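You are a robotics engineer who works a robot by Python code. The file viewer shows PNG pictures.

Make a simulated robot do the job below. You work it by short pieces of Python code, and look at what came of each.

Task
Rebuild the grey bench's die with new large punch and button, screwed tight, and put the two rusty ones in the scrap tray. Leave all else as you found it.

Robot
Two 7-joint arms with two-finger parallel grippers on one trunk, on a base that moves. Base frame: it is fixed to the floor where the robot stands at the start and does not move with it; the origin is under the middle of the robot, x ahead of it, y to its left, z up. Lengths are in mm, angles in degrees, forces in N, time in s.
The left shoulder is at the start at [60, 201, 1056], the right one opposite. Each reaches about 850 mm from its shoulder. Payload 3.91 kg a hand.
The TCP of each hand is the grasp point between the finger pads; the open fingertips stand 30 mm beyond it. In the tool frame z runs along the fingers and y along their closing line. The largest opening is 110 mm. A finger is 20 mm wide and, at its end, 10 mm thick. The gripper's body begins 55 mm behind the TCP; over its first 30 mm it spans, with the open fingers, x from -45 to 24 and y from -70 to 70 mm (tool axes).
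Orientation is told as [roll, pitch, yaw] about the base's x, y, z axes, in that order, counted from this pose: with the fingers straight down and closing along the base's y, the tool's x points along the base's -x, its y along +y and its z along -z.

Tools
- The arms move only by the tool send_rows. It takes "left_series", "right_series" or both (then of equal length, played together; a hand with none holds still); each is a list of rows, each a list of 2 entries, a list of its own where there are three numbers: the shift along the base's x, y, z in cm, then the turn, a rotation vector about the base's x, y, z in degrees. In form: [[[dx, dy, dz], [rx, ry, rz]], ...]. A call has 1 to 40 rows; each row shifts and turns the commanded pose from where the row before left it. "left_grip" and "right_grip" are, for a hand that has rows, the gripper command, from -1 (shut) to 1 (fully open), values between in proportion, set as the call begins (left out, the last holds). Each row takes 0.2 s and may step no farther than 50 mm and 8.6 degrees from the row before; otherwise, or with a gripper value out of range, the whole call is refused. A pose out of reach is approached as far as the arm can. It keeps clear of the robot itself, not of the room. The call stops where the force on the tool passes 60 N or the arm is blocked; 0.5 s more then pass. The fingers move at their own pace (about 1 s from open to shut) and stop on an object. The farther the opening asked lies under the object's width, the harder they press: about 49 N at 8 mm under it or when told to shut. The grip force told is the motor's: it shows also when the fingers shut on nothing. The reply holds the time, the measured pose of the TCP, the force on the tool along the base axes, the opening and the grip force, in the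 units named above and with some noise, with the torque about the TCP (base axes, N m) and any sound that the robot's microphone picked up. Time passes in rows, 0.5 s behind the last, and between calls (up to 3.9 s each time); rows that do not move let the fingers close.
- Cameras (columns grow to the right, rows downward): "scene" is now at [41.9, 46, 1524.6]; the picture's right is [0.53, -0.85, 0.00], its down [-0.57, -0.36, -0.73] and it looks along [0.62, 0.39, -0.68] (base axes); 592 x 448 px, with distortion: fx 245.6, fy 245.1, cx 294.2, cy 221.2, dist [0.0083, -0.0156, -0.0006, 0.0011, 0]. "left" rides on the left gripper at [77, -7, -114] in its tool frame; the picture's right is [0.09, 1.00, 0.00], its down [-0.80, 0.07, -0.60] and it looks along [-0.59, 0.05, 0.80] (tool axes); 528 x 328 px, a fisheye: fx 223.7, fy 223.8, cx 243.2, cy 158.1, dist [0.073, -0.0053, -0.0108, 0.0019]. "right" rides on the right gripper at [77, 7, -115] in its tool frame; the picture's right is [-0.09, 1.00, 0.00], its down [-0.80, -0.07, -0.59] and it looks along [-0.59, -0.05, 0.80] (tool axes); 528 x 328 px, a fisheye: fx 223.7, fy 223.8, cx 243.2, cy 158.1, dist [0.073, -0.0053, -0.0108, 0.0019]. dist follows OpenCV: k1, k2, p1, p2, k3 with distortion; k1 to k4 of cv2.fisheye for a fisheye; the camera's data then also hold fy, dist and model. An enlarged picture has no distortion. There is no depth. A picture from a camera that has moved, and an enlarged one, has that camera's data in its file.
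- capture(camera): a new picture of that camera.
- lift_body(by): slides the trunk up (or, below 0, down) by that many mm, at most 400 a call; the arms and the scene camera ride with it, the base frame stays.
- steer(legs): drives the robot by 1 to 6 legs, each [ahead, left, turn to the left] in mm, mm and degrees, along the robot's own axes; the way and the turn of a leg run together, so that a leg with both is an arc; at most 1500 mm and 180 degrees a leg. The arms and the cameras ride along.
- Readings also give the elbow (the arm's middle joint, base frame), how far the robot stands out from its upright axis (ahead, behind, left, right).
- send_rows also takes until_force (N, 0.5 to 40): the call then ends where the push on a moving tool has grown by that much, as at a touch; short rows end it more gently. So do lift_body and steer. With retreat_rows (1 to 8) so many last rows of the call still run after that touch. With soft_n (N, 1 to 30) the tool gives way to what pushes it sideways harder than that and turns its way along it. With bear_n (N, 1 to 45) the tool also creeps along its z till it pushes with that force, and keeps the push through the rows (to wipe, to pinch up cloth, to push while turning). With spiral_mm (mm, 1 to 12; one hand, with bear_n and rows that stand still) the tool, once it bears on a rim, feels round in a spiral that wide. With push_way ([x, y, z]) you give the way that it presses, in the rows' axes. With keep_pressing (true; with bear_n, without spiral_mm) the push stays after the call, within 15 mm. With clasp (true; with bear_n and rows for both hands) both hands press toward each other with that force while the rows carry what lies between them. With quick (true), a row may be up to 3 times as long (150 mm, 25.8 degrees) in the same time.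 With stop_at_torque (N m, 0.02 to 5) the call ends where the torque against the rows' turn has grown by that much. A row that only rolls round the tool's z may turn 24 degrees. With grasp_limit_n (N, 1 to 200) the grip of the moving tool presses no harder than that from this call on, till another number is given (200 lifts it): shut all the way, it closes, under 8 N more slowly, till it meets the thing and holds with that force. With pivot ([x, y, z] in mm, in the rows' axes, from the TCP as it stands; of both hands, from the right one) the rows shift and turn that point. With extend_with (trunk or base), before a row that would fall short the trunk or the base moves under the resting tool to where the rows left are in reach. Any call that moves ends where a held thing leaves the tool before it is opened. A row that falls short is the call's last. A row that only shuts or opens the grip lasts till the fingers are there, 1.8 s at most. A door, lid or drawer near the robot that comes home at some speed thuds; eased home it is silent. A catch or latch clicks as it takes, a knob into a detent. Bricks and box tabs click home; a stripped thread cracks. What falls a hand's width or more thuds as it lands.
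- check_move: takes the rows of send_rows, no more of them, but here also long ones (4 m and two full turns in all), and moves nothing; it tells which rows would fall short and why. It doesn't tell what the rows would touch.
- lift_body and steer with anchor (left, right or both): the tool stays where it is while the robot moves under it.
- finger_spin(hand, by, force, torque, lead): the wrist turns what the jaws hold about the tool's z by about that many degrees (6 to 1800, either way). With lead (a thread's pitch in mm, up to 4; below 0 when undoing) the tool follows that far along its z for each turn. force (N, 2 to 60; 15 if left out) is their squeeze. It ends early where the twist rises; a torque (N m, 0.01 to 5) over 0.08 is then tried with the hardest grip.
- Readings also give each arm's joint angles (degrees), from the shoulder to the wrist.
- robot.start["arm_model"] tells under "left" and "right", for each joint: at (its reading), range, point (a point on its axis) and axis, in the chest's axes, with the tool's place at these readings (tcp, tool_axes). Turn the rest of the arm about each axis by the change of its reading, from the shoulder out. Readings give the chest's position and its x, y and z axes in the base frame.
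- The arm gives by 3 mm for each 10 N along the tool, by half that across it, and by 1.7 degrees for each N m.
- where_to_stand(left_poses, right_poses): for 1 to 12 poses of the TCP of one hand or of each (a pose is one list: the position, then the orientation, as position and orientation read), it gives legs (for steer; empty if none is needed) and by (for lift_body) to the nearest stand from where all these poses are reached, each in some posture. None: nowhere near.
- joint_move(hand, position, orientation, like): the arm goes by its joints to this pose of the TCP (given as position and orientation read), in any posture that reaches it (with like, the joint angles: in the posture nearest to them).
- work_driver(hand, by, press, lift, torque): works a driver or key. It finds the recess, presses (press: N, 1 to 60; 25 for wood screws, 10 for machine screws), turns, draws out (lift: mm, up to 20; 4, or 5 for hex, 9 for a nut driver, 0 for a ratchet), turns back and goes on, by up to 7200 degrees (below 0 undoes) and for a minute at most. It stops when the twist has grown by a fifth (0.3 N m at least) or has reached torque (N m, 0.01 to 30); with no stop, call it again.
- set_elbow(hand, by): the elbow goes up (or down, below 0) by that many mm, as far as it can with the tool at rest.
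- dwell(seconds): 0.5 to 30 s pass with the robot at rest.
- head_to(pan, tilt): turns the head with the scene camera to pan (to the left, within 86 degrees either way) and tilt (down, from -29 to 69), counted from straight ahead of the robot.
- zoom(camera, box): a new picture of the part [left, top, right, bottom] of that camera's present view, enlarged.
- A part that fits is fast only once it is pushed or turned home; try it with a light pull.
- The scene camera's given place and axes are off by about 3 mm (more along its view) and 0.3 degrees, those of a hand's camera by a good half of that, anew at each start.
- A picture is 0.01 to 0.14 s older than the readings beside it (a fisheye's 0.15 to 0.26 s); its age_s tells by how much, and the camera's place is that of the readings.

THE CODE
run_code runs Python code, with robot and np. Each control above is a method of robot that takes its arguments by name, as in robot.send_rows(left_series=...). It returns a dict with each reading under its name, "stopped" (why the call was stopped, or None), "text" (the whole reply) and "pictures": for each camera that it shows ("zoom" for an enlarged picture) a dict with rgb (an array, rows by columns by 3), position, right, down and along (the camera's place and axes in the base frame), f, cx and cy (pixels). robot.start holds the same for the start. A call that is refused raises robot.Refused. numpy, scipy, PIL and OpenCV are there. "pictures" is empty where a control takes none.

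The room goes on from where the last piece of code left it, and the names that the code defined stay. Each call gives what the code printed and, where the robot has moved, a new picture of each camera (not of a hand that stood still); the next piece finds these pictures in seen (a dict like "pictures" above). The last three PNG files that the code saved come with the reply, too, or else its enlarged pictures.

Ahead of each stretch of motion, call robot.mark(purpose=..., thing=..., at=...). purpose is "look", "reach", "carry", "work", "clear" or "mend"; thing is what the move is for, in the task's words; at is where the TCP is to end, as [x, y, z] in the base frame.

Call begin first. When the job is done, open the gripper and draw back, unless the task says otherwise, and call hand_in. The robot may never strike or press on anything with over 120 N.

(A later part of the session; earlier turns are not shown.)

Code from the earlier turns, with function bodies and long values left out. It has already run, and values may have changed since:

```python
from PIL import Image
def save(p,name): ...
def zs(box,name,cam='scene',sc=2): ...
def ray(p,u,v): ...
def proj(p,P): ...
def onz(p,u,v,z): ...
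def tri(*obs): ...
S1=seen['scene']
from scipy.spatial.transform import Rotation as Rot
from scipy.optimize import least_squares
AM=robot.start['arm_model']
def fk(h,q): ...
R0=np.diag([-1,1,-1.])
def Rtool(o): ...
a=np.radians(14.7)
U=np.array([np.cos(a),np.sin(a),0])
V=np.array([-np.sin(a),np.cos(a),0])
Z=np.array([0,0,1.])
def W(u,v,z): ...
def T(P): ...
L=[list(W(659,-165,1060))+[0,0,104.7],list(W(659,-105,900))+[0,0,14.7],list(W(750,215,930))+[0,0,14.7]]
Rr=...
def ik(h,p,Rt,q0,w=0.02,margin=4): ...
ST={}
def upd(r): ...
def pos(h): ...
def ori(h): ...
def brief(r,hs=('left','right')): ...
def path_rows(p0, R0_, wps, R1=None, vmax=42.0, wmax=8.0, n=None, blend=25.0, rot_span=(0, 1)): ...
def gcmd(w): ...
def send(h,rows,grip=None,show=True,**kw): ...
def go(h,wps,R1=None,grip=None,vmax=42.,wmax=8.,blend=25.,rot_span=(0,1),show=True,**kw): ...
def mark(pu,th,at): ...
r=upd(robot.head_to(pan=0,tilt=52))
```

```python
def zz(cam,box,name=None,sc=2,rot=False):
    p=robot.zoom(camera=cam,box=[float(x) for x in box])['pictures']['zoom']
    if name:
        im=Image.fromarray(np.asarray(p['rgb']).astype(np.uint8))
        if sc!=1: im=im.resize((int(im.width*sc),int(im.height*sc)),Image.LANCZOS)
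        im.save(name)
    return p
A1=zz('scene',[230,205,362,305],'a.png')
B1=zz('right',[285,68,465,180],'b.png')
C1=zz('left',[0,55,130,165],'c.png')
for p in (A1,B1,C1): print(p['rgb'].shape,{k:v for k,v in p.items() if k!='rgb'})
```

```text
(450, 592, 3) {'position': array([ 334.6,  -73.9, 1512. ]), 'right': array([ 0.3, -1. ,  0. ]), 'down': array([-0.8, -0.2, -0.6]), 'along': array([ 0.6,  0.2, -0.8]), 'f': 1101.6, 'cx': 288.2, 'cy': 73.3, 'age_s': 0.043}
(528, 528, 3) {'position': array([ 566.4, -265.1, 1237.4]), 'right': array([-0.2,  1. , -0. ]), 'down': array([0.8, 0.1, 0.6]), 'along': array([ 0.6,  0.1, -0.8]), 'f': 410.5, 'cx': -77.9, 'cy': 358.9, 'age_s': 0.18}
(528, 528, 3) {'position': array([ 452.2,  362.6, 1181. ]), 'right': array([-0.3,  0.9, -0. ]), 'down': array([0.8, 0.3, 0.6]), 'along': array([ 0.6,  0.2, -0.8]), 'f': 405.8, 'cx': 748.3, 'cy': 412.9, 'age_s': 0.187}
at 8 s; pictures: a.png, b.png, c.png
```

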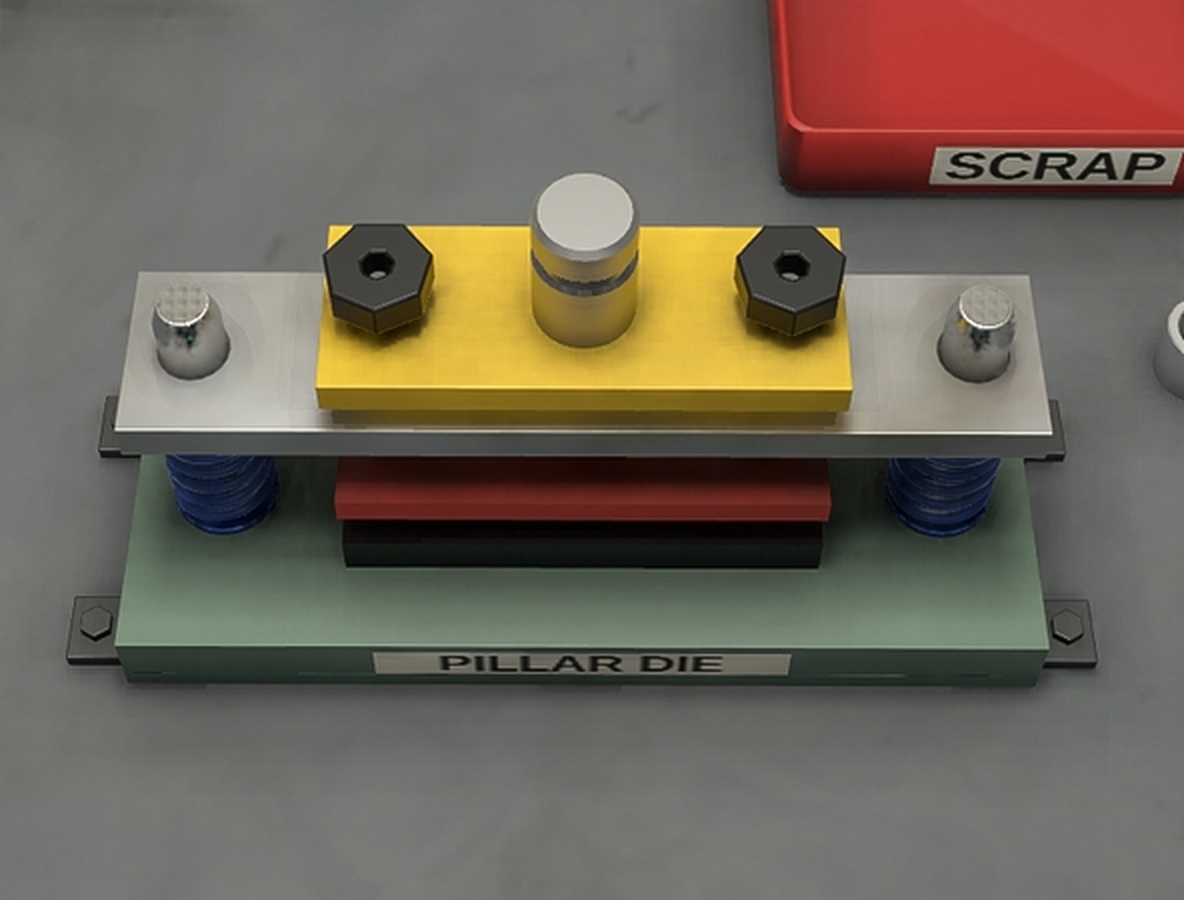

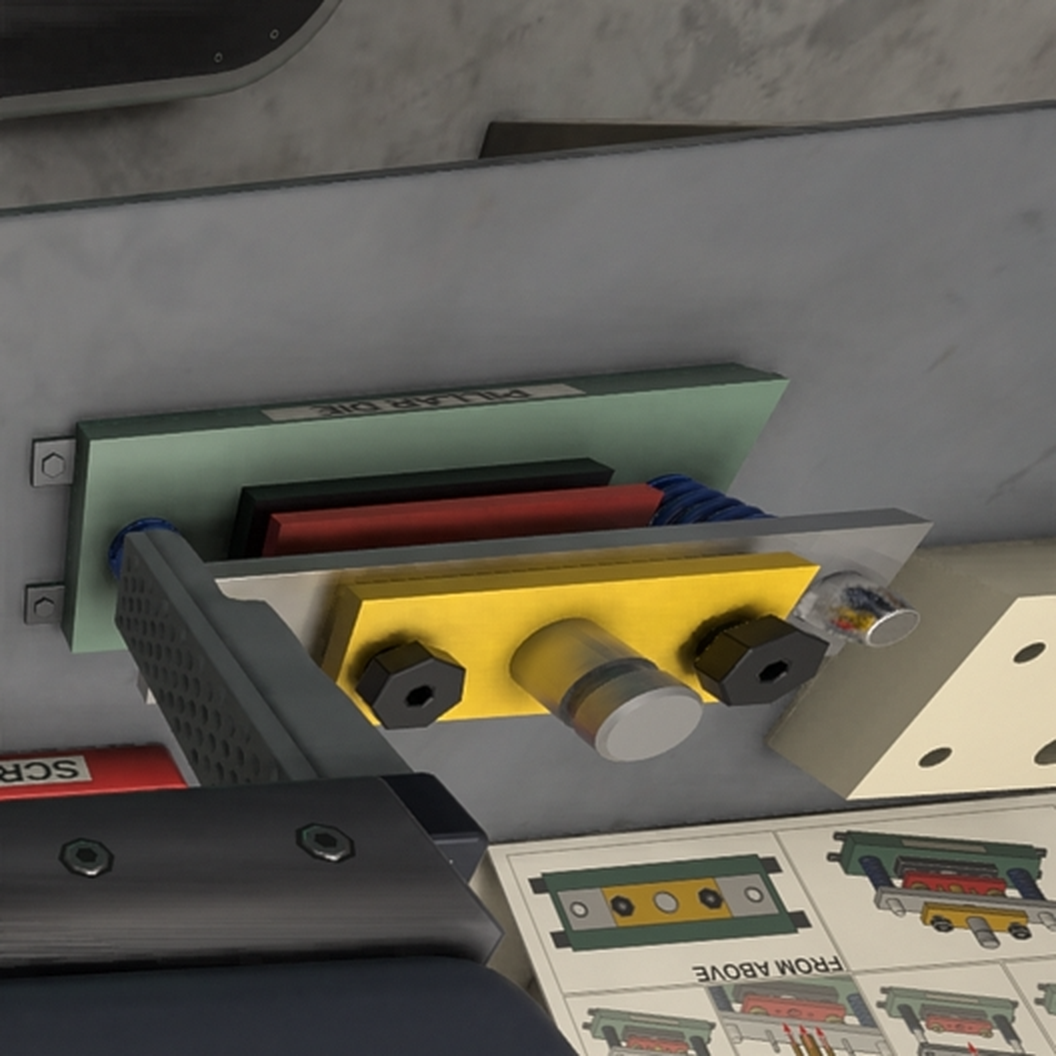

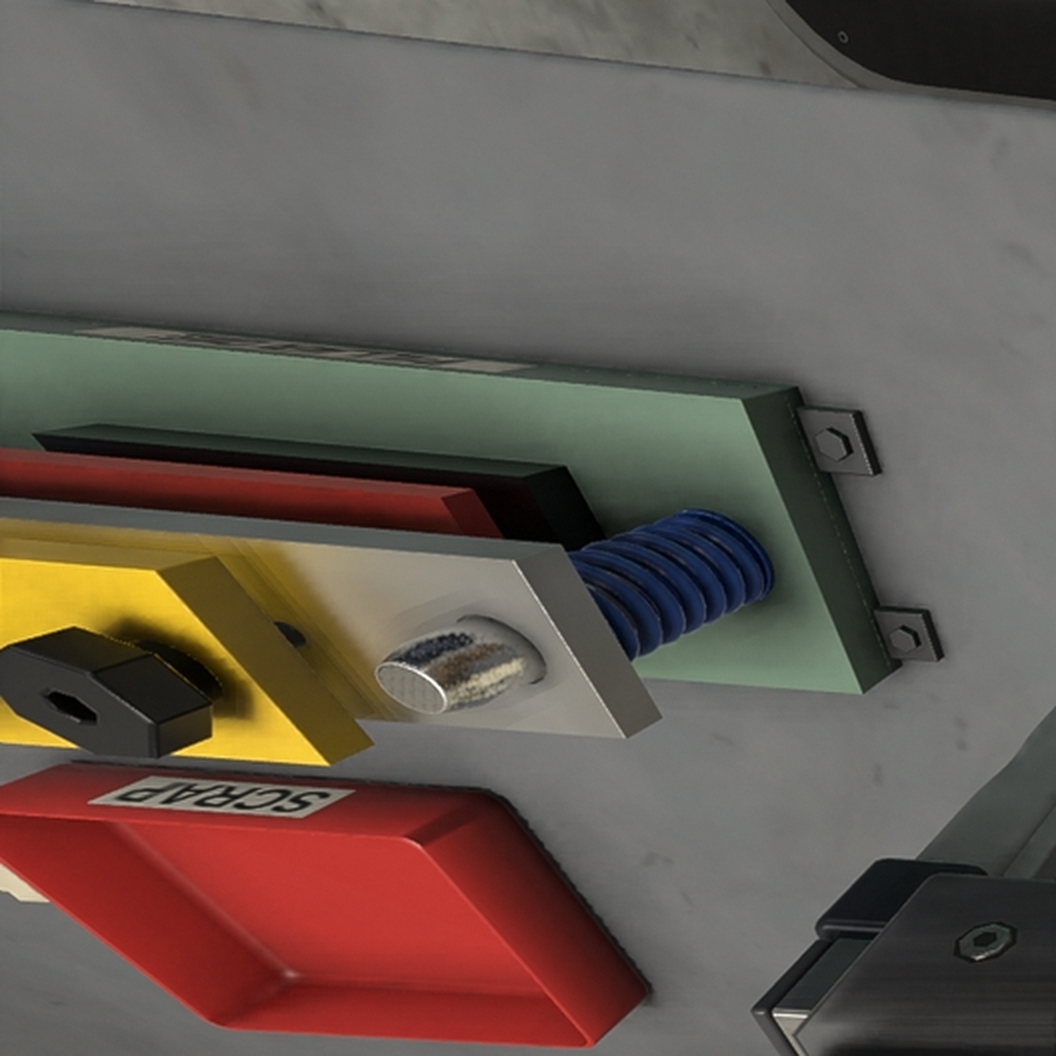

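```python
def o2(p,u,v,sc=2): return (p,(u+.5)/sc-.5,(v+.5)/sc-.5)
feat={
'base_top_FL':[(A1,115,646),(B1,790,379),(C1,742,400)],
'base_bot_FL':[(A1,129,683),(B1,735,364),(C1,799,388)],
'base_top_FR':[(A1,1049,649),(B1,89,438)],
'base_bot_FR':[(A1,1035,686),(B1,79,421)],
'grey_top_FL':[(A1,115,430),(B1,933,522),(C1,512,560)],
'grey_bot_FL':[(A1,122,455),(B1,899,508),(C1,564,545)],
'grey_top_BL':[(A1,139,272),(C1,626,738)],
'grey_top_FR':[(A1,1052,433),(B1,215,579)],
'yel_top_FL':[(A1,316,387),(B1,821,566),(C1,157,571)],
'yel_bot_FL':[(A1,319,408),(B1,790,552),(C1,217,557)],
'yel_top_FR':[(A1,852,389),(B1,362,601)],
'yel_top_BL':[(A1,330,226),(C1,329,765)],
'red_top_FL':[(A1,334,503),(B1,664,492),(C1,444,497)],
'red_bot_FL':[(A1,336,519),(B1,646,484),(C1,472,489)],
'red_top_FR':[(A1,831,505),(B1,277,526)],
'blk_top_FL':[(A1,342,539),(B1,614,471),(C1,523,475)],
'blk_bot_FL':[(A1,346,566),(B1,590,459),(C1,566,466)],
'knobL':[(A1,377,264),(B1,775,669),(C1,71,706)],
'knobR':[(A1,791,266),(B1,421,695)],
'shank':[(A1,585,212),(B1,652,724)],
'pillarL':[(A1,183,303),(B1,892,626),(C1,411,687)],
}
F={}
for n,ob in feat.items():
    X,e=tri(*[o2(*o) for o in ob]); F[n]=X; print(n,T(X),e)
```

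```text
base_top_FL [601.2 -12.8 876.4] [2.09, 1.46, 2.18]
base_bot_FL [601.4 -12.5 849.5] [1.75, 1.37, 2.17]
base_top_FR [ 604.9 -302.6  872.1] [0.62, 0.62]
base_bot_FR [ 604.  -301.8  848.3] [0.05, 0.05]
grey_top_FL [628.2 -23.3 961.1] [2.37, 1.49, 2.01]
grey_bot_FL [628.3 -22.5 947.5] [1.66, 0.97, 1.88]
grey_top_BL [682.7 -22.  962.7] [1.53, 1.53]
grey_top_FR [ 617.3 -285.7  984.6] [0.36, 0.36]
yel_top_FL [628.5 -83.1 985.2] [1.9, 1.25, 1.88]
yel_bot_FL [628.7 -82.9 973.9] [1.86, 1.29, 1.82]
yel_top_FR [ 632.  -231.9  982.3] [0.2, 0.2]
yel_top_BL [682.9 -81.9 986.9] [1.35, 1.35]
red_top_FL [628.3 -82.5 918.7] [2.14, 1.37, 2.15]
red_bot_FL [628.1 -82.6 909.8] [2.06, 1.6, 2.11]
red_top_FR [ 633.3 -232.3  913.7] [0.13, 0.13]
blk_top_FL [628.8 -82.8 893.2] [2.89, 1.58, 3.05]
blk_bot_FL [628.5 -82.6 878. ] [1.81, 1.44, 2.3]
knobL [ 656.  -100.  1005.4] [2.13, 1.25, 1.55]
knobR [ 659.1 -214.6 1003.2] [0.41, 0.41]
shank [ 658.8 -156.6 1027.7] [1.06, 1.06]
pillarL [655.9 -43.  985. ] [2.47, 1.42, 1.71]
at 8 s; pictures: none, as the robot has not moved
```

```python
A2=zz('scene',[350,200,490,290],'a.png')
A3=zz('scene',[90,190,220,265],'b.png')
B2=zz('right',[240,120,295,175],'c.png')
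```

```text
at 8 s; pictures: a.png, b.png, c.png
```

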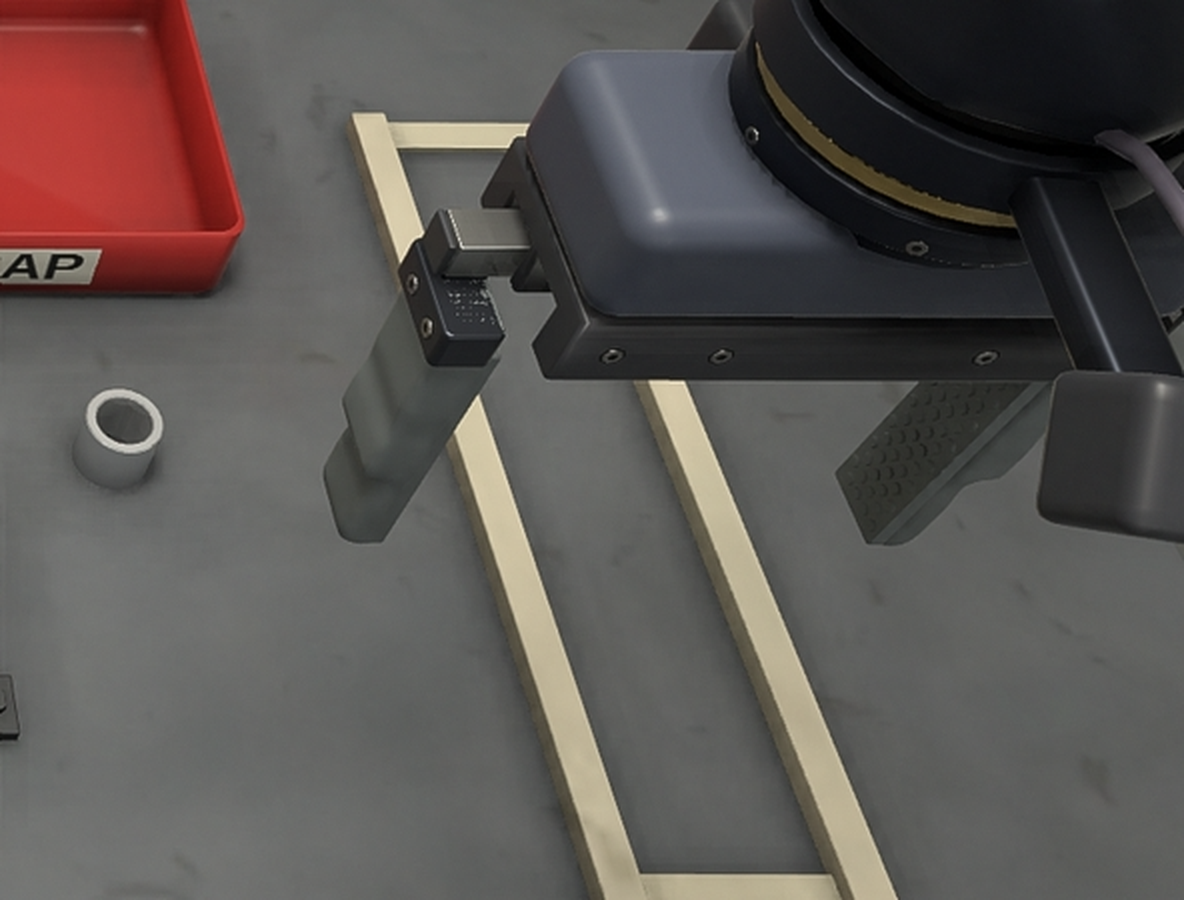

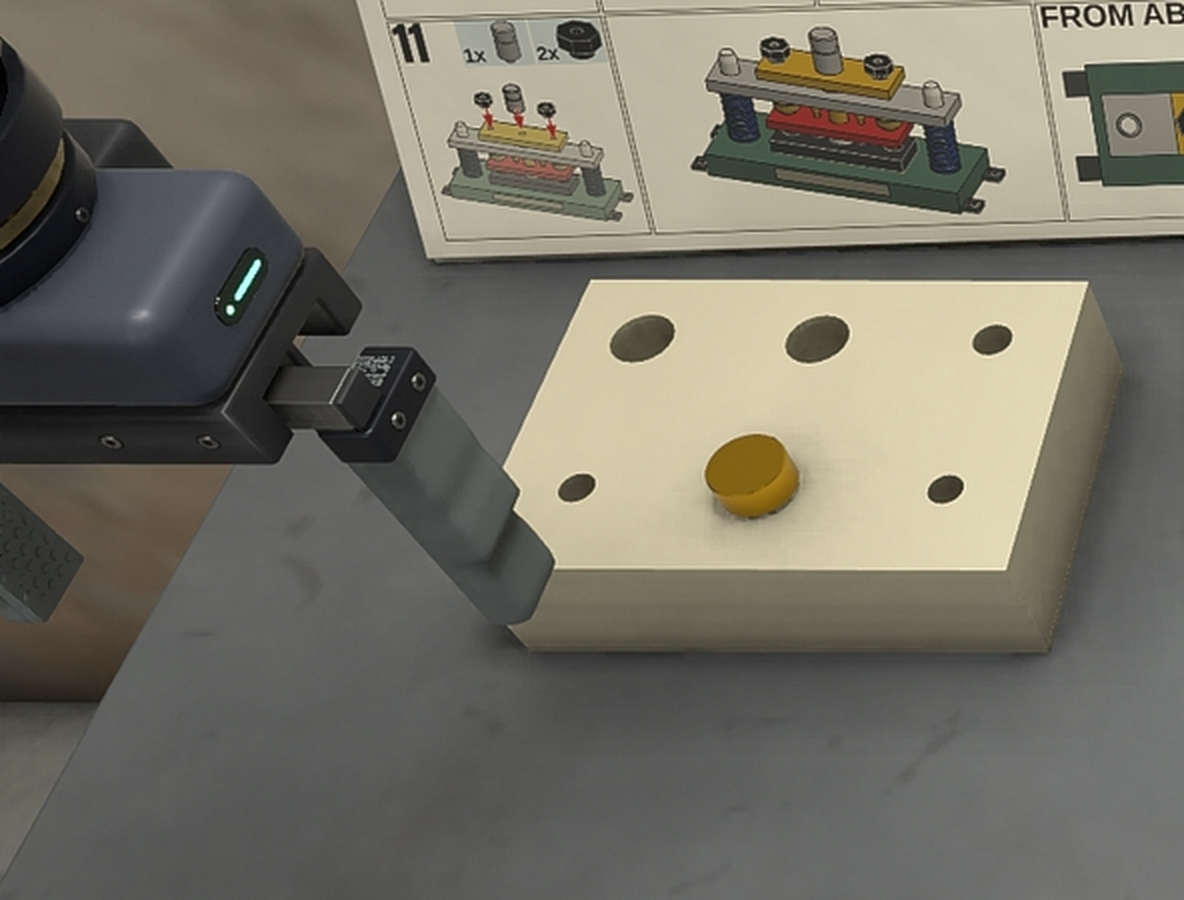

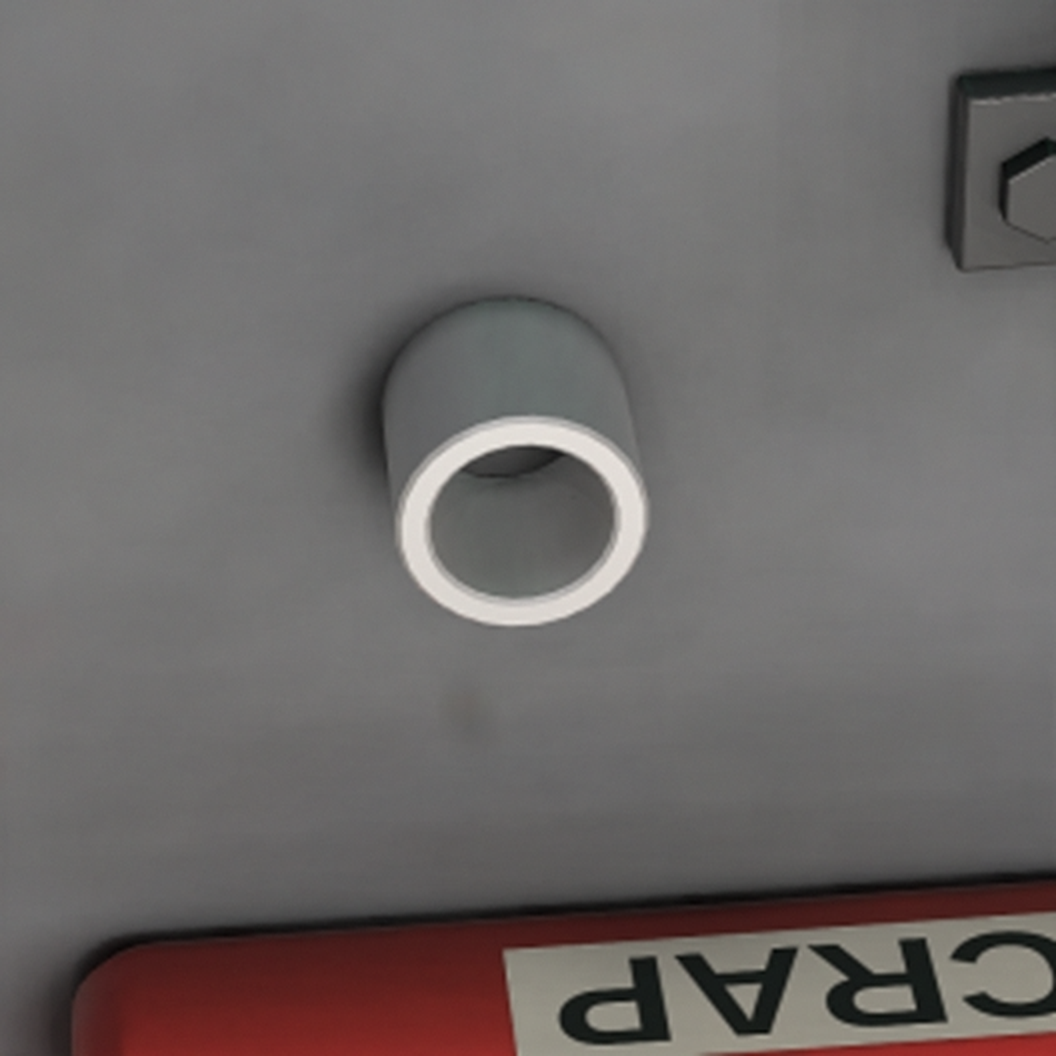

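```python
Bf=zz('right',[130,85,360,205],None)
def two(cam,boxes,name,sc=1.5):
    ps=[zz(cam,b) for b in boxes]
    ims=[Image.fromarray(p['rgb']) for p in ps]
    im=Image.new('RGB',(sum(i.width for i in ims),max(i.height for i in ims))); x=0
    for i in ims: im.paste(i,(x,0)); x+=i.width
    im.save(name); return ps
Bf=two('right',[[125,110,185,170],[300,100,360,160]],'a.png')
Cf=two('left',[[120,98,180,158],[300,110,360,170]],'b.png')
def ovl(p,pts,sc=1):
    return proj(p,pts)
for h,ps in (('right',Bf),('left',Cf)):
    for p,s in zip(ps,(-1,1)):
        pts=[pos(h)+ori(h)@np.array([x,s*y,30]) for x,y in ((10,55),(-10,55),(10,65))]
        print(h,s,proj(p,pts)+[0 if s<0 else 528,0])
print(ST['left_position'],ST['left_orientation'],ST['right_position'],ST['right_orientation'])
```

```text
right -1 [[398.3 112.5]
 [455.7 292.1]
 [294.5 120.9]]
right 1 [[701.7 101. ]
 [675.7 292. ]
 [813.1  91.9]]
left -1 [[443.1 138.5]
 [466.  323. ]
 [335.3 130.1]]
left 1 [[698.7 123.4]
 [640.1 302. ]
 [802.1 131.5]]
[524.6, 390.6, 1066.4] [-0.1, 0.0, 15.2] [641.5, -250.6, 1123.0] [-0.1, 0.1, 15.0]
at 8 s; pictures: a.png, b.png
```

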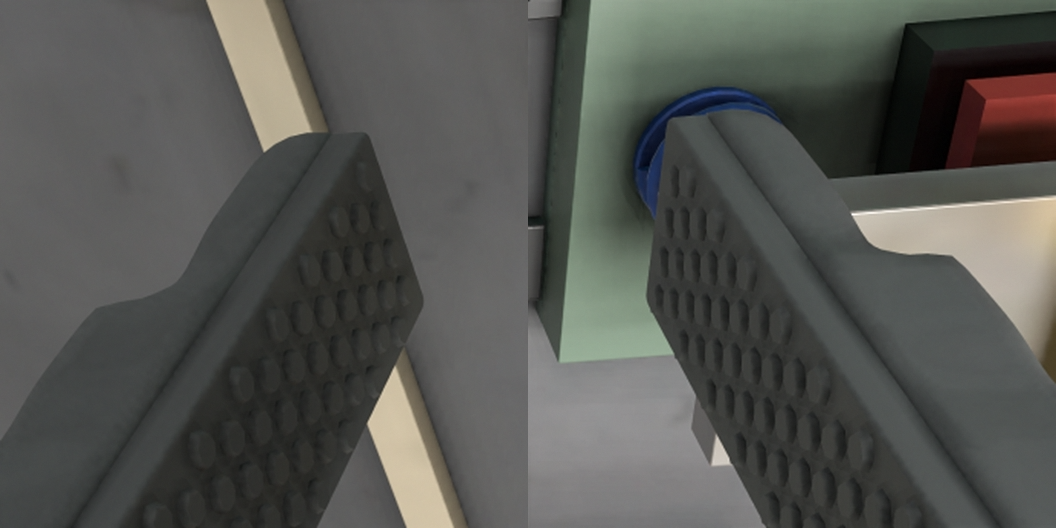

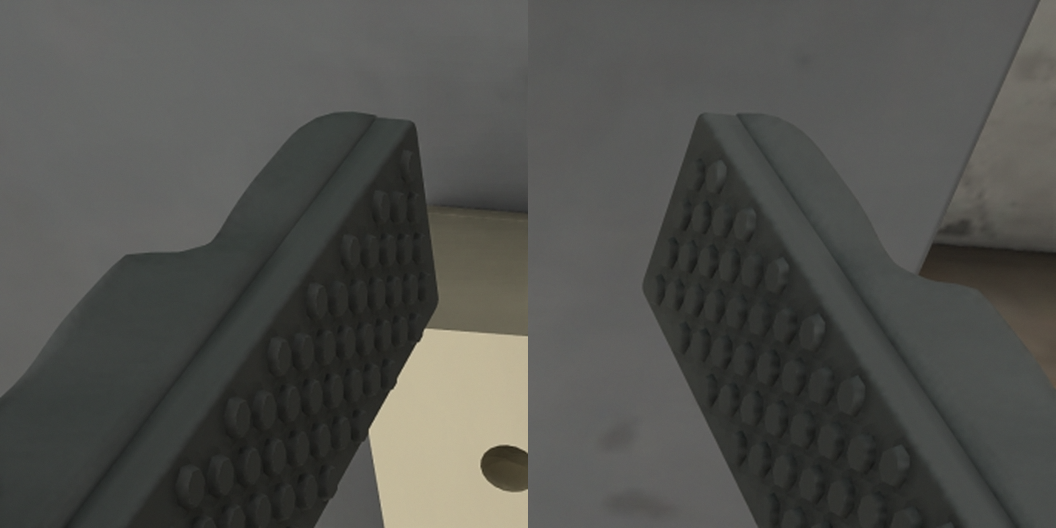

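```python
CD={c:np.zeros(6) for c in ('scene','left','right')}
def corr(p,cam,d=None):
    d=CD[cam] if d is None else d
    Rc=np.stack([p['right'],p['down'],p['along']],1).astype(float)
    R2=Rc@Rot.from_rotvec(np.radians(d[3:])).as_matrix()
    q=dict(p); q['position']=np.array(p['position'])+Rc@d[:3]; q['right'],q['down'],q['along']=R2.T
    return q
PAR=dict(u0=657,v0=-157,psi=0,Lb=145,Wb=55,z0=847,z1=873,Lk=75,Wk=27,z2=890,z3=906,z4=916,Lg=135,z5=946,z6=960,z7=972,z8=984,dk=57,z9=1004,dp=115,z10=985,z11=1027,fx=10,fy=55,fz=30)
PRI=dict(fx=(9.8,0.4),fy=(55,0.4),fz=(29.8,0.5))
def D(P,a,b,z):
    s=np.radians(P['psi']); return W(P['u0']+a*np.cos(s)-b*np.sin(s),P['v0']+a*np.sin(s)+b*np.cos(s),z)
MOD={
'base_top_FL':lambda P:D(P,-P['Wb'],P['Lb'],P['z1']),'base_bot_FL':lambda P:D(P,-P['Wb'],P['Lb'],P['z0']),
'base_top_FR':lambda P:D(P,-P['Wb'],-P['Lb'],P['z1']),'base_bot_FR':lambda P:D(P,-P['Wb'],-P['Lb'],P['z0']),
'base_top_BL':lambda P:D(P,P['Wb'],P['Lb'],P['z1']),'base_top_BR':lambda P:D(P,P['Wb'],-P['Lb'],P['z1']),
'knobL':lambda P:D(P,0,P['dk'],P['z9']),'knobR':lambda P:D(P,0,-P['dk'],P['z9']),'shank':lambda P:D(P,0,0,P['z11']),
'pillarL':lambda P:D(P,0,P['dp'],P['z10']),'pillarR':lambda P:D(P,0,-P['dp'],P['z10'])}
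for nm,Lk,zt_,zb_ in (('grey','Lg','z6','z5'),('yel','Lk','z8','z7'),('red','Lk','z4','z3'),('blk','Lk','z2','z1')):
    for tb,zk in (('top',zt_),('bot',zb_)):
        for c,(sa,sb) in dict(FL=(-1,1),FR=(-1,-1),BL=(1,1),BR=(1,-1)).items():
            MOD['%s_%s_%s'%(nm,tb,c)]=(lambda P,sa=sa,sb=sb,Lk=Lk,zk=zk:D(P,sa*P['Wk'],sb*P[Lk],P[zk]))
OBS=[]
def add(cam,p,name,u,v,sc=2,sig=1.0,off=0):
    OBS.append((cam,p,MOD[name] if isinstance(name,str) else name,(u-off+.5)/sc-.5,(v+.5)/sc-.5,sig,name if isinstance(name,str) else 'f'))
camof={id(A1):'scene',id(B1):'right',id(C1):'left'}
for n,ob in feat.items():
    for p,u,v in ob:
        if n=='grey_top_FR' and p is B1: continue
        add(camof[id(p)],p,n,u,v)
for n,u,v in [('grey_top_BR',1030,276),('yel_top_BR',839,228),('pillarR',986,306),('yel_bot_FR',850,410),('grey_bot_FR',1044,458),('red_bot_FR',829,521),('blk_top_FR',823,541),('blk_bot_FR',820,568)]: add('scene',A1,n,u,v)
for n,u,v in [('base_top_BR',73,653),('red_bot_FR',271,514),('blk_top_FR',254,502),('blk_bot_FR',243,487),('yel_bot_FR',348,586)]: add('right',B1,n,u,v)
for n,u,v in [('base_top_BL',863,693),('yel_bot_BL',374,745),('grey_bot_BL',662,719),('blk_top_FR',32,435),('blk_bot_FR',91,424)]: add('left',C1,n,u,v)
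def fing(h,sx,sy):
    p0,R_=pos(h),ori(h)
    return lambda P:p0+R_@np.array([sx*P['fx'],sy*P['fy'],P['fz']])
for h,ps,obs in (('right',Bf,[(370,132),(425,303),(668,117),(646,302)]),('left',Cf,[(415,120),(439,303),(702,112),(642,289)])):
    for i,(u,v) in enumerate(obs):
        add(h,ps[i//2],fing(h,1 if i%2==0 else -1,-1 if i<2 else 1),u,v,sc=1,sig=3,off=528*(i//2))
add('scene',A2,fing('right',-1,-1),835,474,sig=1.5); add('scene',A2,fing('right',1,-1),867,544,sig=1.5)
add('scene',A3,fing('left',-1,1),84,557,sig=1.5); add('scene',A3,fing('left',1,1),46,623,sig=1.5)
def ba(verbose=True):
    keys=list(PAR); cams=list(CD)
    x0=np.r_[[PAR[k] for k in keys],np.concatenate([CD[c] for c in cams])]
    sg={'scene':np.array([3,3,5,.3,.3,.3]),'left':np.array([1.7,1.7,2.5,.2,.2,.2]),'right':np.array([1.7,1.7,2.5,.2,.2,.2])}
    def f(x):
        P=dict(zip(keys,x)); ds={c:x[len(keys)+6*i:len(keys)+6*i+6] for i,c in enumerate(cams)}
        cache={}; r=[]
        for cam,p,fn,u,v,sig,nm in OBS:
            if id(p) not in cache: cache[id(p)]=corr(p,cam,ds[cam])
            r+=list((proj(cache[id(p)],fn(P))[0]-[u,v])/sig)
        for c in cams: r+=list(ds[c]/sg[c])
        for k,(m,s) in PRI.items(): r.append((P[k]-m)/s)
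        r+=list((x[:len(keys)]-x0[:len(keys)])*1e-3)
        return np.array(r)
    s=least_squares(f,x0,loss='soft_l1',f_scale=1.5)
    cov=np.linalg.inv(s.jac.T@s.jac); sd=np.sqrt(np.diag(cov))
    for i,k in enumerate(keys): PAR[k]=float(s.x[i])
    for i,c in enumerate(cams): CD[c]=s.x[len(keys)+6*i:len(keys)+6*i+6]
    if verbose:
        print(', '.join('%s=%.2f(%.1f)'%(k,PAR[k],sd[i]) for i,k in enumerate(keys)))
        for c in cams: print(c,np.round(CD[c],2).tolist())
        res=s.fun[:2*len(OBS)].reshape(-1,2); print('rms',np.sqrt((res**2).mean()))
        for o,r_ in zip(OBS,res):
            if np.abs(r_).max()>1.5: print('  ',o[0],o[6],r_)
ba()
```

```text
u0=657.49(0.6), v0=-154.24(0.3), psi=0.33(0.1), Lb=144.98(0.3), Wb=54.79(0.3), z0=848.86(1.4), z1=876.59(1.2), Lk=75.18(0.1), Wk=27.61(0.1), z2=892.11(1.3), z3=908.49(1.2), z4=917.57(1.2), Lg=134.91(0.2), z5=946.71(1.2), z6=960.27(1.1), z7=972.82(1.1), z8=984.09(1.1), dk=58.04(0.3), z9=1004.07(1.1), dp=114.99(0.3), z10=984.24(1.1), z11=1028.69(1.2), fx=9.67(0.1), fy=55.20(0.3), fz=29.72(0.5)
scene [-2.03, 0.71, 1.12, -0.03, -0.05, -0.24]
left [0.7, 1.01, 3.4, -0.04, 0.17, -0.05]
right [2.79, -1.09, -0.94, -0.03, 0.02, 0.15]
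rms 0.6158699601171113
   right base_top_FR [1.  1.5]
   right grey_bot_FL [-1.8 -0.2]
   right red_top_FR [ 1.8 -1.1]
   scene blk_top_FL [-0.1  1.8]
   scene blk_top_FR [0.2 1.8]
   left blk_bot_FR [ 3.  -0.2]
at 8 s; pictures: none, as the robot has not moved
```

```python
def Dp(a,b,z): return D(PAR,a,b,z)
def Td(P):
    t=T(np.array(P,float)); s=np.radians(PAR['psi']); x,y=t[0]-PAR['u0'],t[1]-PAR['v0']
    return np.array([x*np.cos(s)+y*np.sin(s),-x*np.sin(s)+y*np.cos(s),t[2]])
def Ry(d): return Rtool([0,0,14.7+PAR['psi']+d])
def brief(r,hs=('left','right')):
    s='t=%s stopped=%s'%(r.get('t'),r.get('stopped'))
    for h in hs:
        if h+'_position' in r:
            s+='\n %s abz=%s ori=%s F=%s M=%s w=%s gf=%s j=%s'%(h,Td(np.array(r[h+'_position'])),r[h+'_orientation'],r[h+'_contact_force'],r[h+'_ft_torque'],r[h+'_grip_width'],r[h+'_grasp_force'],[int(x) for x in r[h+'_joint angles']])
    known=('t:','left_','right_','trunk','robot x','stands','chest','head')
    ex=[l for l in r['text'].split('\n') if not l.startswith(known)]
    if ex: s+='\n '+' | '.join(ex)
    print(s)
mark('reach','right knob of the die',Dp(0,-58,1020))
go('right',[Dp(-10,-90,1105),Dp(0,-58,1070)],Ry(0),grip=44)
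def zat(cam,P,half,name=None,sc=2):
    p0=robot.capture(camera=cam)['pictures'][cam]
    u,v=proj(corr(p0,cam),P)[0]; H,Wd=p0['rgb'].shape[:2]
    hx=half*(592/450 if cam=='scene' else 1)
    u=min(max(u,hx),Wd-hx); v=min(max(v,half),H-half)
    return zz(cam,[u-hx,v-half,u+hx,v+half],name,sc)
from PIL import ImageDraw
def over(p,cam,name,pts=(),circles=(),lines=(),sc=2):
    q=corr(p,cam); im=Image.fromarray(p['rgb']); im=im.resize((int(im.width*sc),int(im.height*sc)),Image.LANCZOS); d=ImageDraw.Draw(im)
    f=lambda P:(proj(q,P)+.5)*sc-.5
    for P in pts:
        u,v=f(P)[0]; d.line([u-7,v,u+7,v],fill=(255,0,255)); d.line([u,v-7,u,v+7],fill=(255,0,255))
    for c,r_ in circles:
        t=np.linspace(0,2*np.pi,48,endpoint=False)
        for u,v in f(np.array(c)+r_*np.stack([np.cos(t),np.sin(t),0*t],1)): d.ellipse([u-1,v-1,u+1,v+1],fill=(0,255,255))
    for L in lines:
        d.line([tuple(x) for x in f(np.array(L))],fill=(0,255,0))
    im.save(name)
B3=zat('right',Dp(0,-45,1000),75)
over(B3,'right','a.png',pts=[f(PAR) for f in MOD.values()])
```

```text
t=10.9 stopped=None
 right abz=[   0.9  -58.8 1070.2] ori=[0.1, 0.0, 15.0] F=[-0.1, 0.1, 0.2] M=[0.0, 0.04, -0.01] w=44.2 gf=0.1 j=[-54, 24, -29, 97, -6, 69, 28]
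 right joints allow a turn about the tool's z of: [200.0, -220.0]
at 11 s; pictures: scene, right, a.png
```

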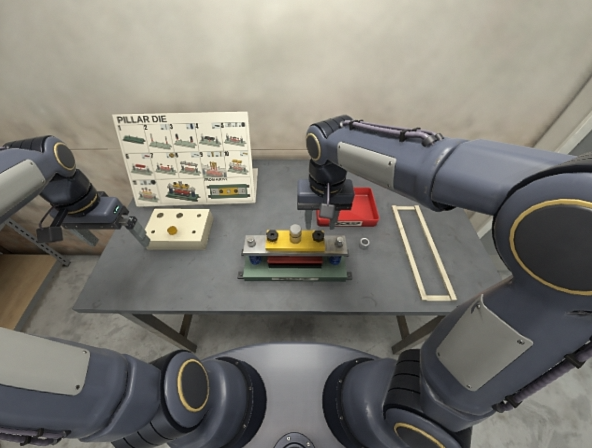

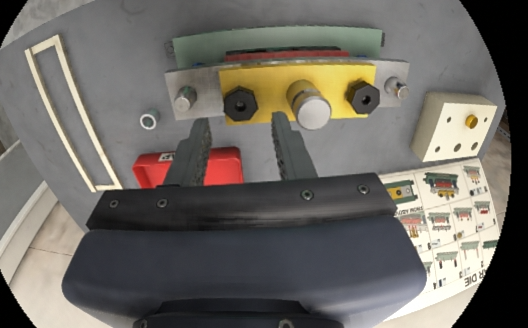

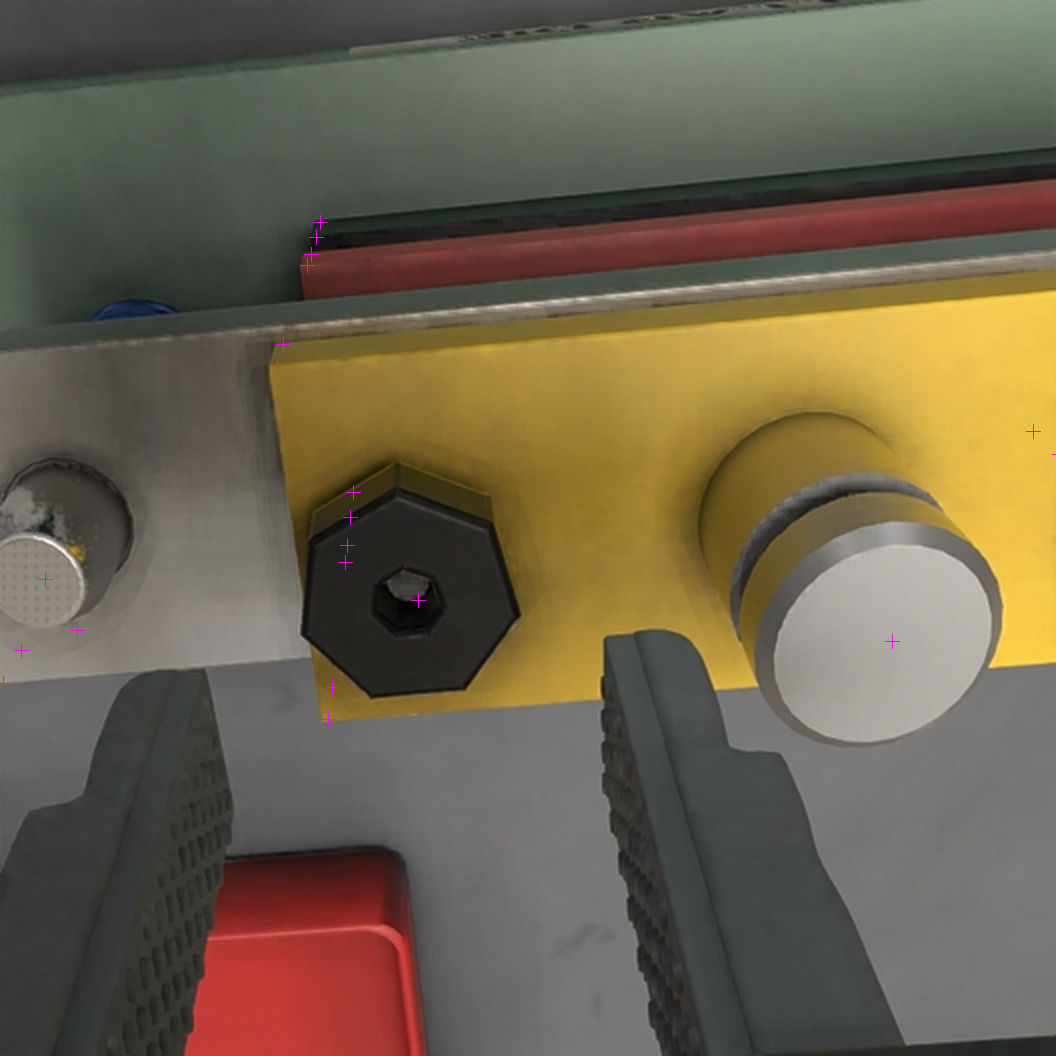

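```python
B4=zz('right',[150,15,420,175],'a.png',sc=2)
B5=zz('right',[330,45,420,135],'b.png',sc=2)
over(B4,'right','a.png',pts=[])
print(B4['rgb'].shape, B3['position'],B4['position'],B5['position'],seen['right']['position'])
```

```text
(528, 528, 3) [ 615.9  -54.2 1184.1] [ 615.9  -54.2 1184.1] [ 615.9  -54.2 1184.1] [ 615.9  -54.2 1184.1]
at 11 s; pictures: b.png, a.png
```

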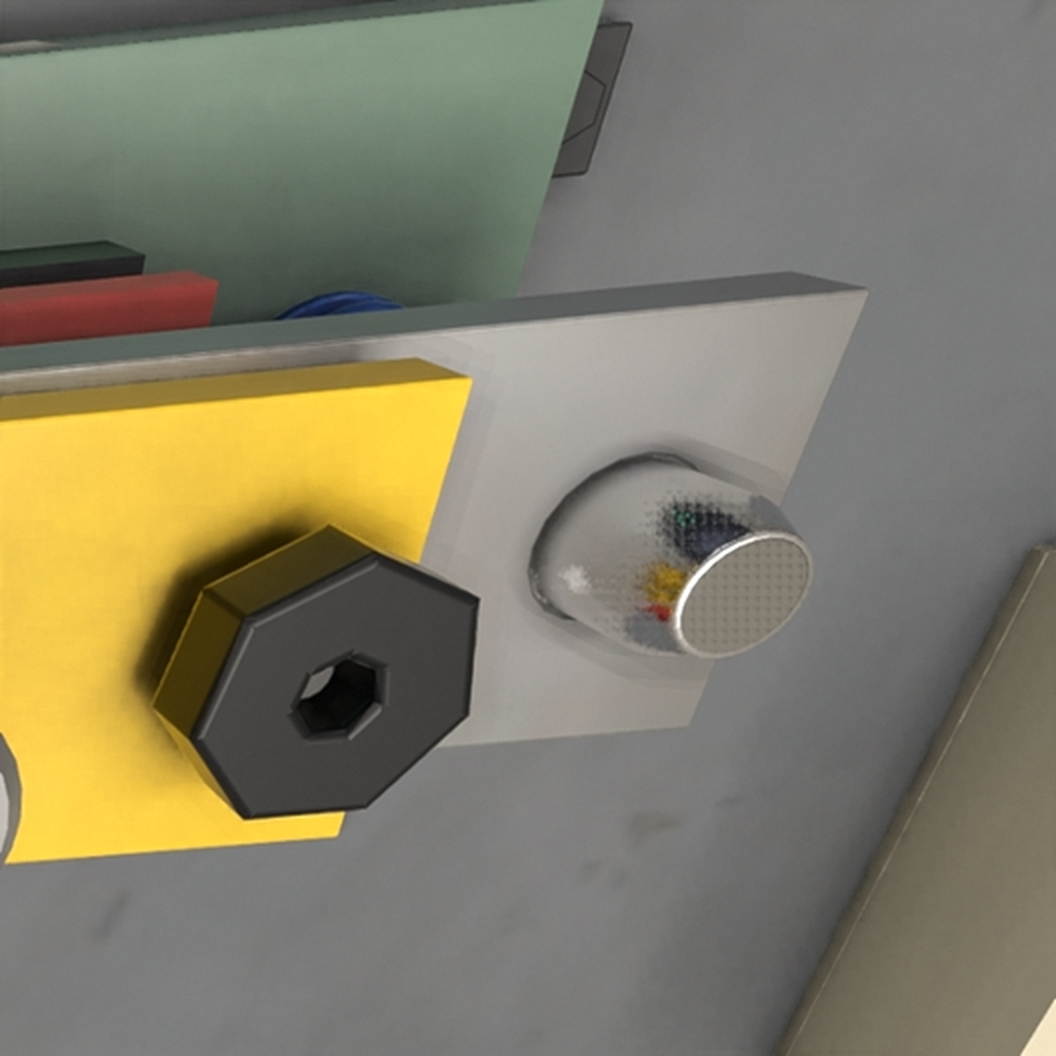

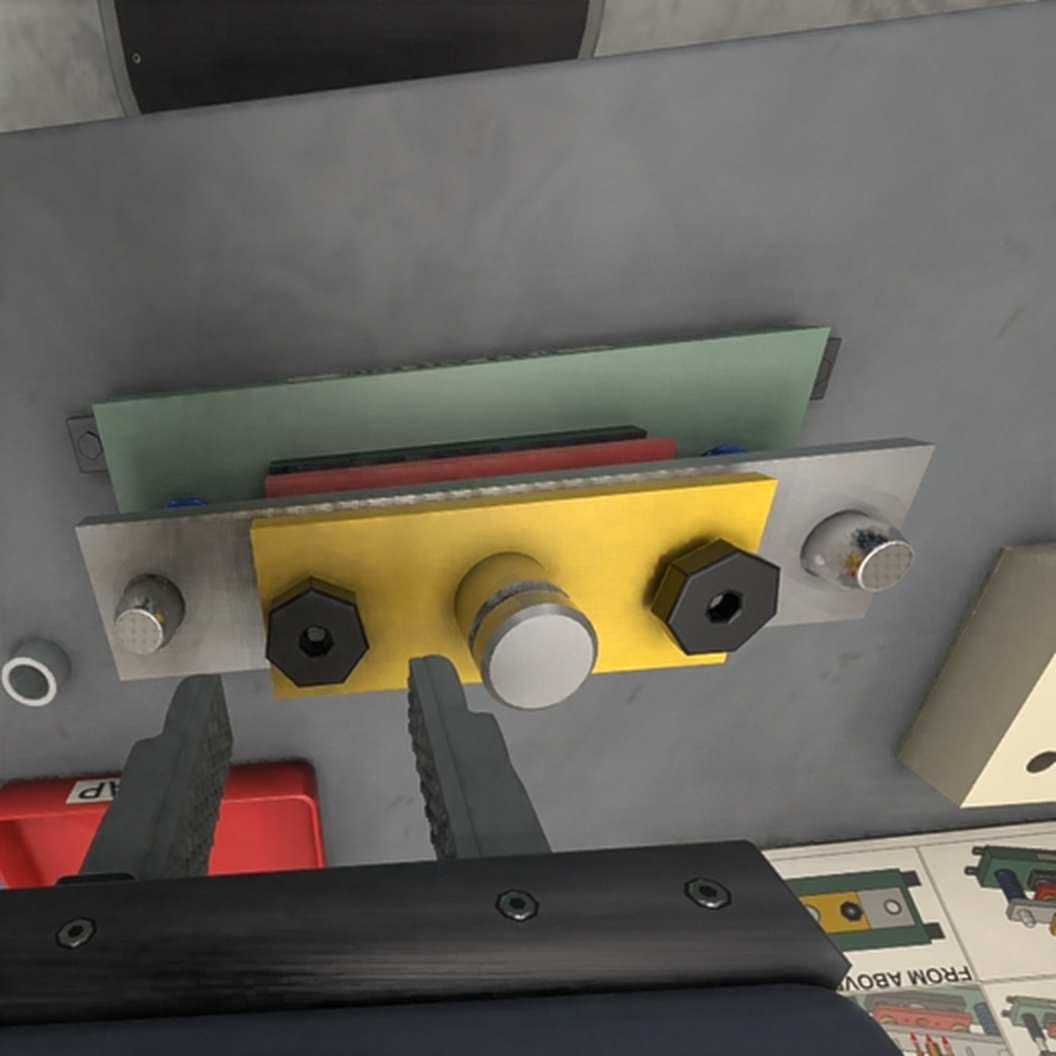

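```python
for n,u,v in [('yel_top_FR',269,365),('yel_top_BR',321,721),('knobR',409,601),('shank',882,642),('pillarR',40,580),('red_top_FR',300,266),('blk_bot_FR',313,222)]: add('right',B3,n,u,v)
for n,u,v in [('yel_top_FL',472,378),('yel_bot_FL',418,358),('yel_top_BL',338,836),('grey_top_FL',868,290),('grey_bot_FL',795,271),('grey_top_BL',689,726),('knobL',339,696),('pillarL',743,595),('red_top_FL',218,281),('red_bot_FL',186,270),('blk_top_FL',145,256),('blk_bot_FL',108,240)]: add('right',B5,n,u,v,sig=1.3)
for n,u,v in [('grey_top_FR',76,526),('grey_top_BR',121,680),('base_top_FR',92,406),('base_top_FL',831,328)]: add('right',B4,n,u,v,sig=.8)
def shotkey(cam,p): return (cam,)+tuple(np.round(p['position'],1))
def ba(verbose=True,sp=0.35,sr=0.06):
    keys=list(PAR); cams=list(CD); shots=sorted({shotkey(o[0],o[1]) for o in OBS}); nk=len(keys)
    x0=np.r_[[PAR[k] for k in keys],np.concatenate([CD[c] for c in cams]),np.zeros(6*len(shots))]
    sg={'scene':np.array([3,3,5,.3,.3,.3]),'left':np.array([1.7,1.7,2.5,.2,.2,.2]),'right':np.array([1.7,1.7,2.5,.2,.2,.2])}
    groups={}
    for i,o in enumerate(OBS): groups.setdefault(id(o[1]),[]).append(i)
    def f(x):
        P=dict(zip(keys,x)); ds={c:x[nk+6*i:nk+6*i+6] for i,c in enumerate(cams)}
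        sh=x[nk+18:].reshape(-1,6); out=np.zeros((len(OBS),2))
        for g in groups.values():
            cam,p=OBS[g[0]][:2]
            q=corr(p,cam,ds[cam]+sh[shots.index(shotkey(cam,p))])
            uv=proj(q,np.array([OBS[i][2](P) for i in g]))
            out[g]=(uv-np.array([OBS[i][3:5] for i in g]))/np.array([OBS[i][5] for i in g])[:,None]
        r=list(out.ravel())
        for c in cams: r+=list(ds[c]/sg[c])
        r+=list((sh/np.array([sp]*3+[sr]*3)).ravel())
        for k,(m,s) in PRI.items(): r.append((P[k]-m)/s)
        r+=list((x[:nk]-x0[:nk])*1e-3)
        return np.array(r)
    s=least_squares(f,x0,loss='soft_l1',f_scale=1.5)
    sd=np.sqrt(np.diag(np.linalg.inv(s.jac.T@s.jac)))
    for i,k in enumerate(keys): PAR[k]=float(s.x[i])
    for i,c in enumerate(cams): CD[c]=s.x[nk+6*i:nk+6*i+6]
    if verbose:
        print(', '.join('%s=%.2f(%.1f)'%(k,PAR[k],sd[i]) for i,k in enumerate(keys)))
        for c in cams: print(c,np.round(CD[c],2).tolist())
        for k,d in zip(shots,s.x[nk+18:].reshape(-1,6)): print(' shot',k[0],[float(x) for x in k[1:]],np.round(d,2).tolist())
        res=s.fun[:2*len(OBS)].reshape(-1,2); print('rms',np.sqrt((res**2).mean()))
        for o,r_ in zip(OBS,res):
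            if np.abs(r_).max()>1.8: print('  ',o[0],o[6],r_)
ba()
print(Td(pos('right')))
q=corr(B3,'right')
for u,v in [(399,490),(493,523),(521,616),(466,690),(370,698),(301,634),(310,541)]:
    print(Td(onz(q,(u+.5)/2-.5,(v+.5)/2-.5,PAR['z9']-.5)))
# camera place in the tool frame, from this reading
print(ori('right').T@(B3['position']-pos('right')))
```

```text
u0=657.61(0.6), v0=-154.54(0.3), psi=0.34(0.1), Lb=144.97(0.2), Wb=54.72(0.2), z0=848.68(1.3), z1=876.53(1.2), Lk=75.12(0.1), Wk=27.73(0.1), z2=892.11(1.3), z3=908.21(1.2), z4=917.70(1.2), Lg=134.95(0.2), z5=947.00(1.1), z6=960.10(1.1), z7=972.72(1.1), z8=984.04(1.1), dk=58.03(0.2), z9=1004.09(1.1), dp=114.92(0.2), z10=984.28(1.1), z11=1028.75(1.1), fx=9.68(0.1), fy=55.26(0.4), fz=29.73(0.5)
scene [-1.21, 0.79, 1.16, -0.02, -0.09, -0.24]
left [0.66, 1.01, 3.17, -0.03, 0.16, -0.05]
right [3.34, -1.1, -1.17, -0.06, -0.02, 0.14]
 shot left [452.2, 362.6, 1181.0] [0.03, 0.04, 0.05, -0.0, 0.01, -0.0]
 shot right [566.4, -265.1, 1237.4] [-0.29, -0.05, 0.03, 0.01, -0.03, -0.0]
 shot right [615.9, -54.2, 1184.1] [0.45, 0.0, -0.06, -0.01, 0.03, 0.01]
 shot scene [334.6, -73.9, 1512.0] [-0.02, 0.01, 0.01, -0.0, -0.0, -0.01]
rms 0.6186950112847747
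   left grey_bot_FL [-1.9  0.1]
   scene blk_top_FL [0.  1.9]
   scene blk_top_FR [0.2 1.9]
   left blk_bot_FR [ 3.2 -0.2]
[   0.7  -58.5 1070.2]
[ -15.5  -58.5 1003.6]
[  -9.9  -46.4 1003.6]
[   3.8  -43.3 1003.6]
[  14.5  -51.8 1003.6]
[  14.5  -65.8 1003.6]
[   3.7  -74.3 1003.6]
[  -9.6  -71.2 1003.6]
[  76.7    4.9 -113.9]
at 11 s; pictures: none, as the robot has not moved
```

```python
KR=Dp(0.1,-58.3,0)
mark('reach','right knob of the die',KR+Z*1019)
go('right',[KR+Z*1019],Ry(0),vmax=20)
mark('work','right knob of the die',KR+Z*1020)
r=upd(robot.finger_spin(hand='right',by=-360,force=30,torque=1.5,lead=-1.5)); brief(r,('right',))
p=zat('right',Dp(0,-58,1000),50,'a.png')
p2=zat('scene',Dp(0,-58,1000),30,'b.png')
```

```text
t=12.1 stopped=None
 right abz=[  -0.2  -58.8 1019.1] ori=[0.1, 0.0, 15.0] F=[0.8, 1.2, 0.6] M=[0.01, 0.02, 0.01] w=44.2 gf=0.1 j=[-51, 28, -29, 103, -5, 60, 27]
 right joints allow a turn about the tool's z of: [200.0, -220.0]
t=35.4 stopped=None
 right abz=[   0.8  -58.3 1020.1] ori=[0.0, -0.1, -164.9] F=[-0.1, -0.1, 0.7] M=[0.01, 0.01, -0.01] w=47.8 gf=0.1 j=[-16, 26, 16, 103, -26, 65, -133]
 fingers rolled: -360.0 | strokes: 3
at 35 s; pictures: scene, right, a.png, b.png
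```

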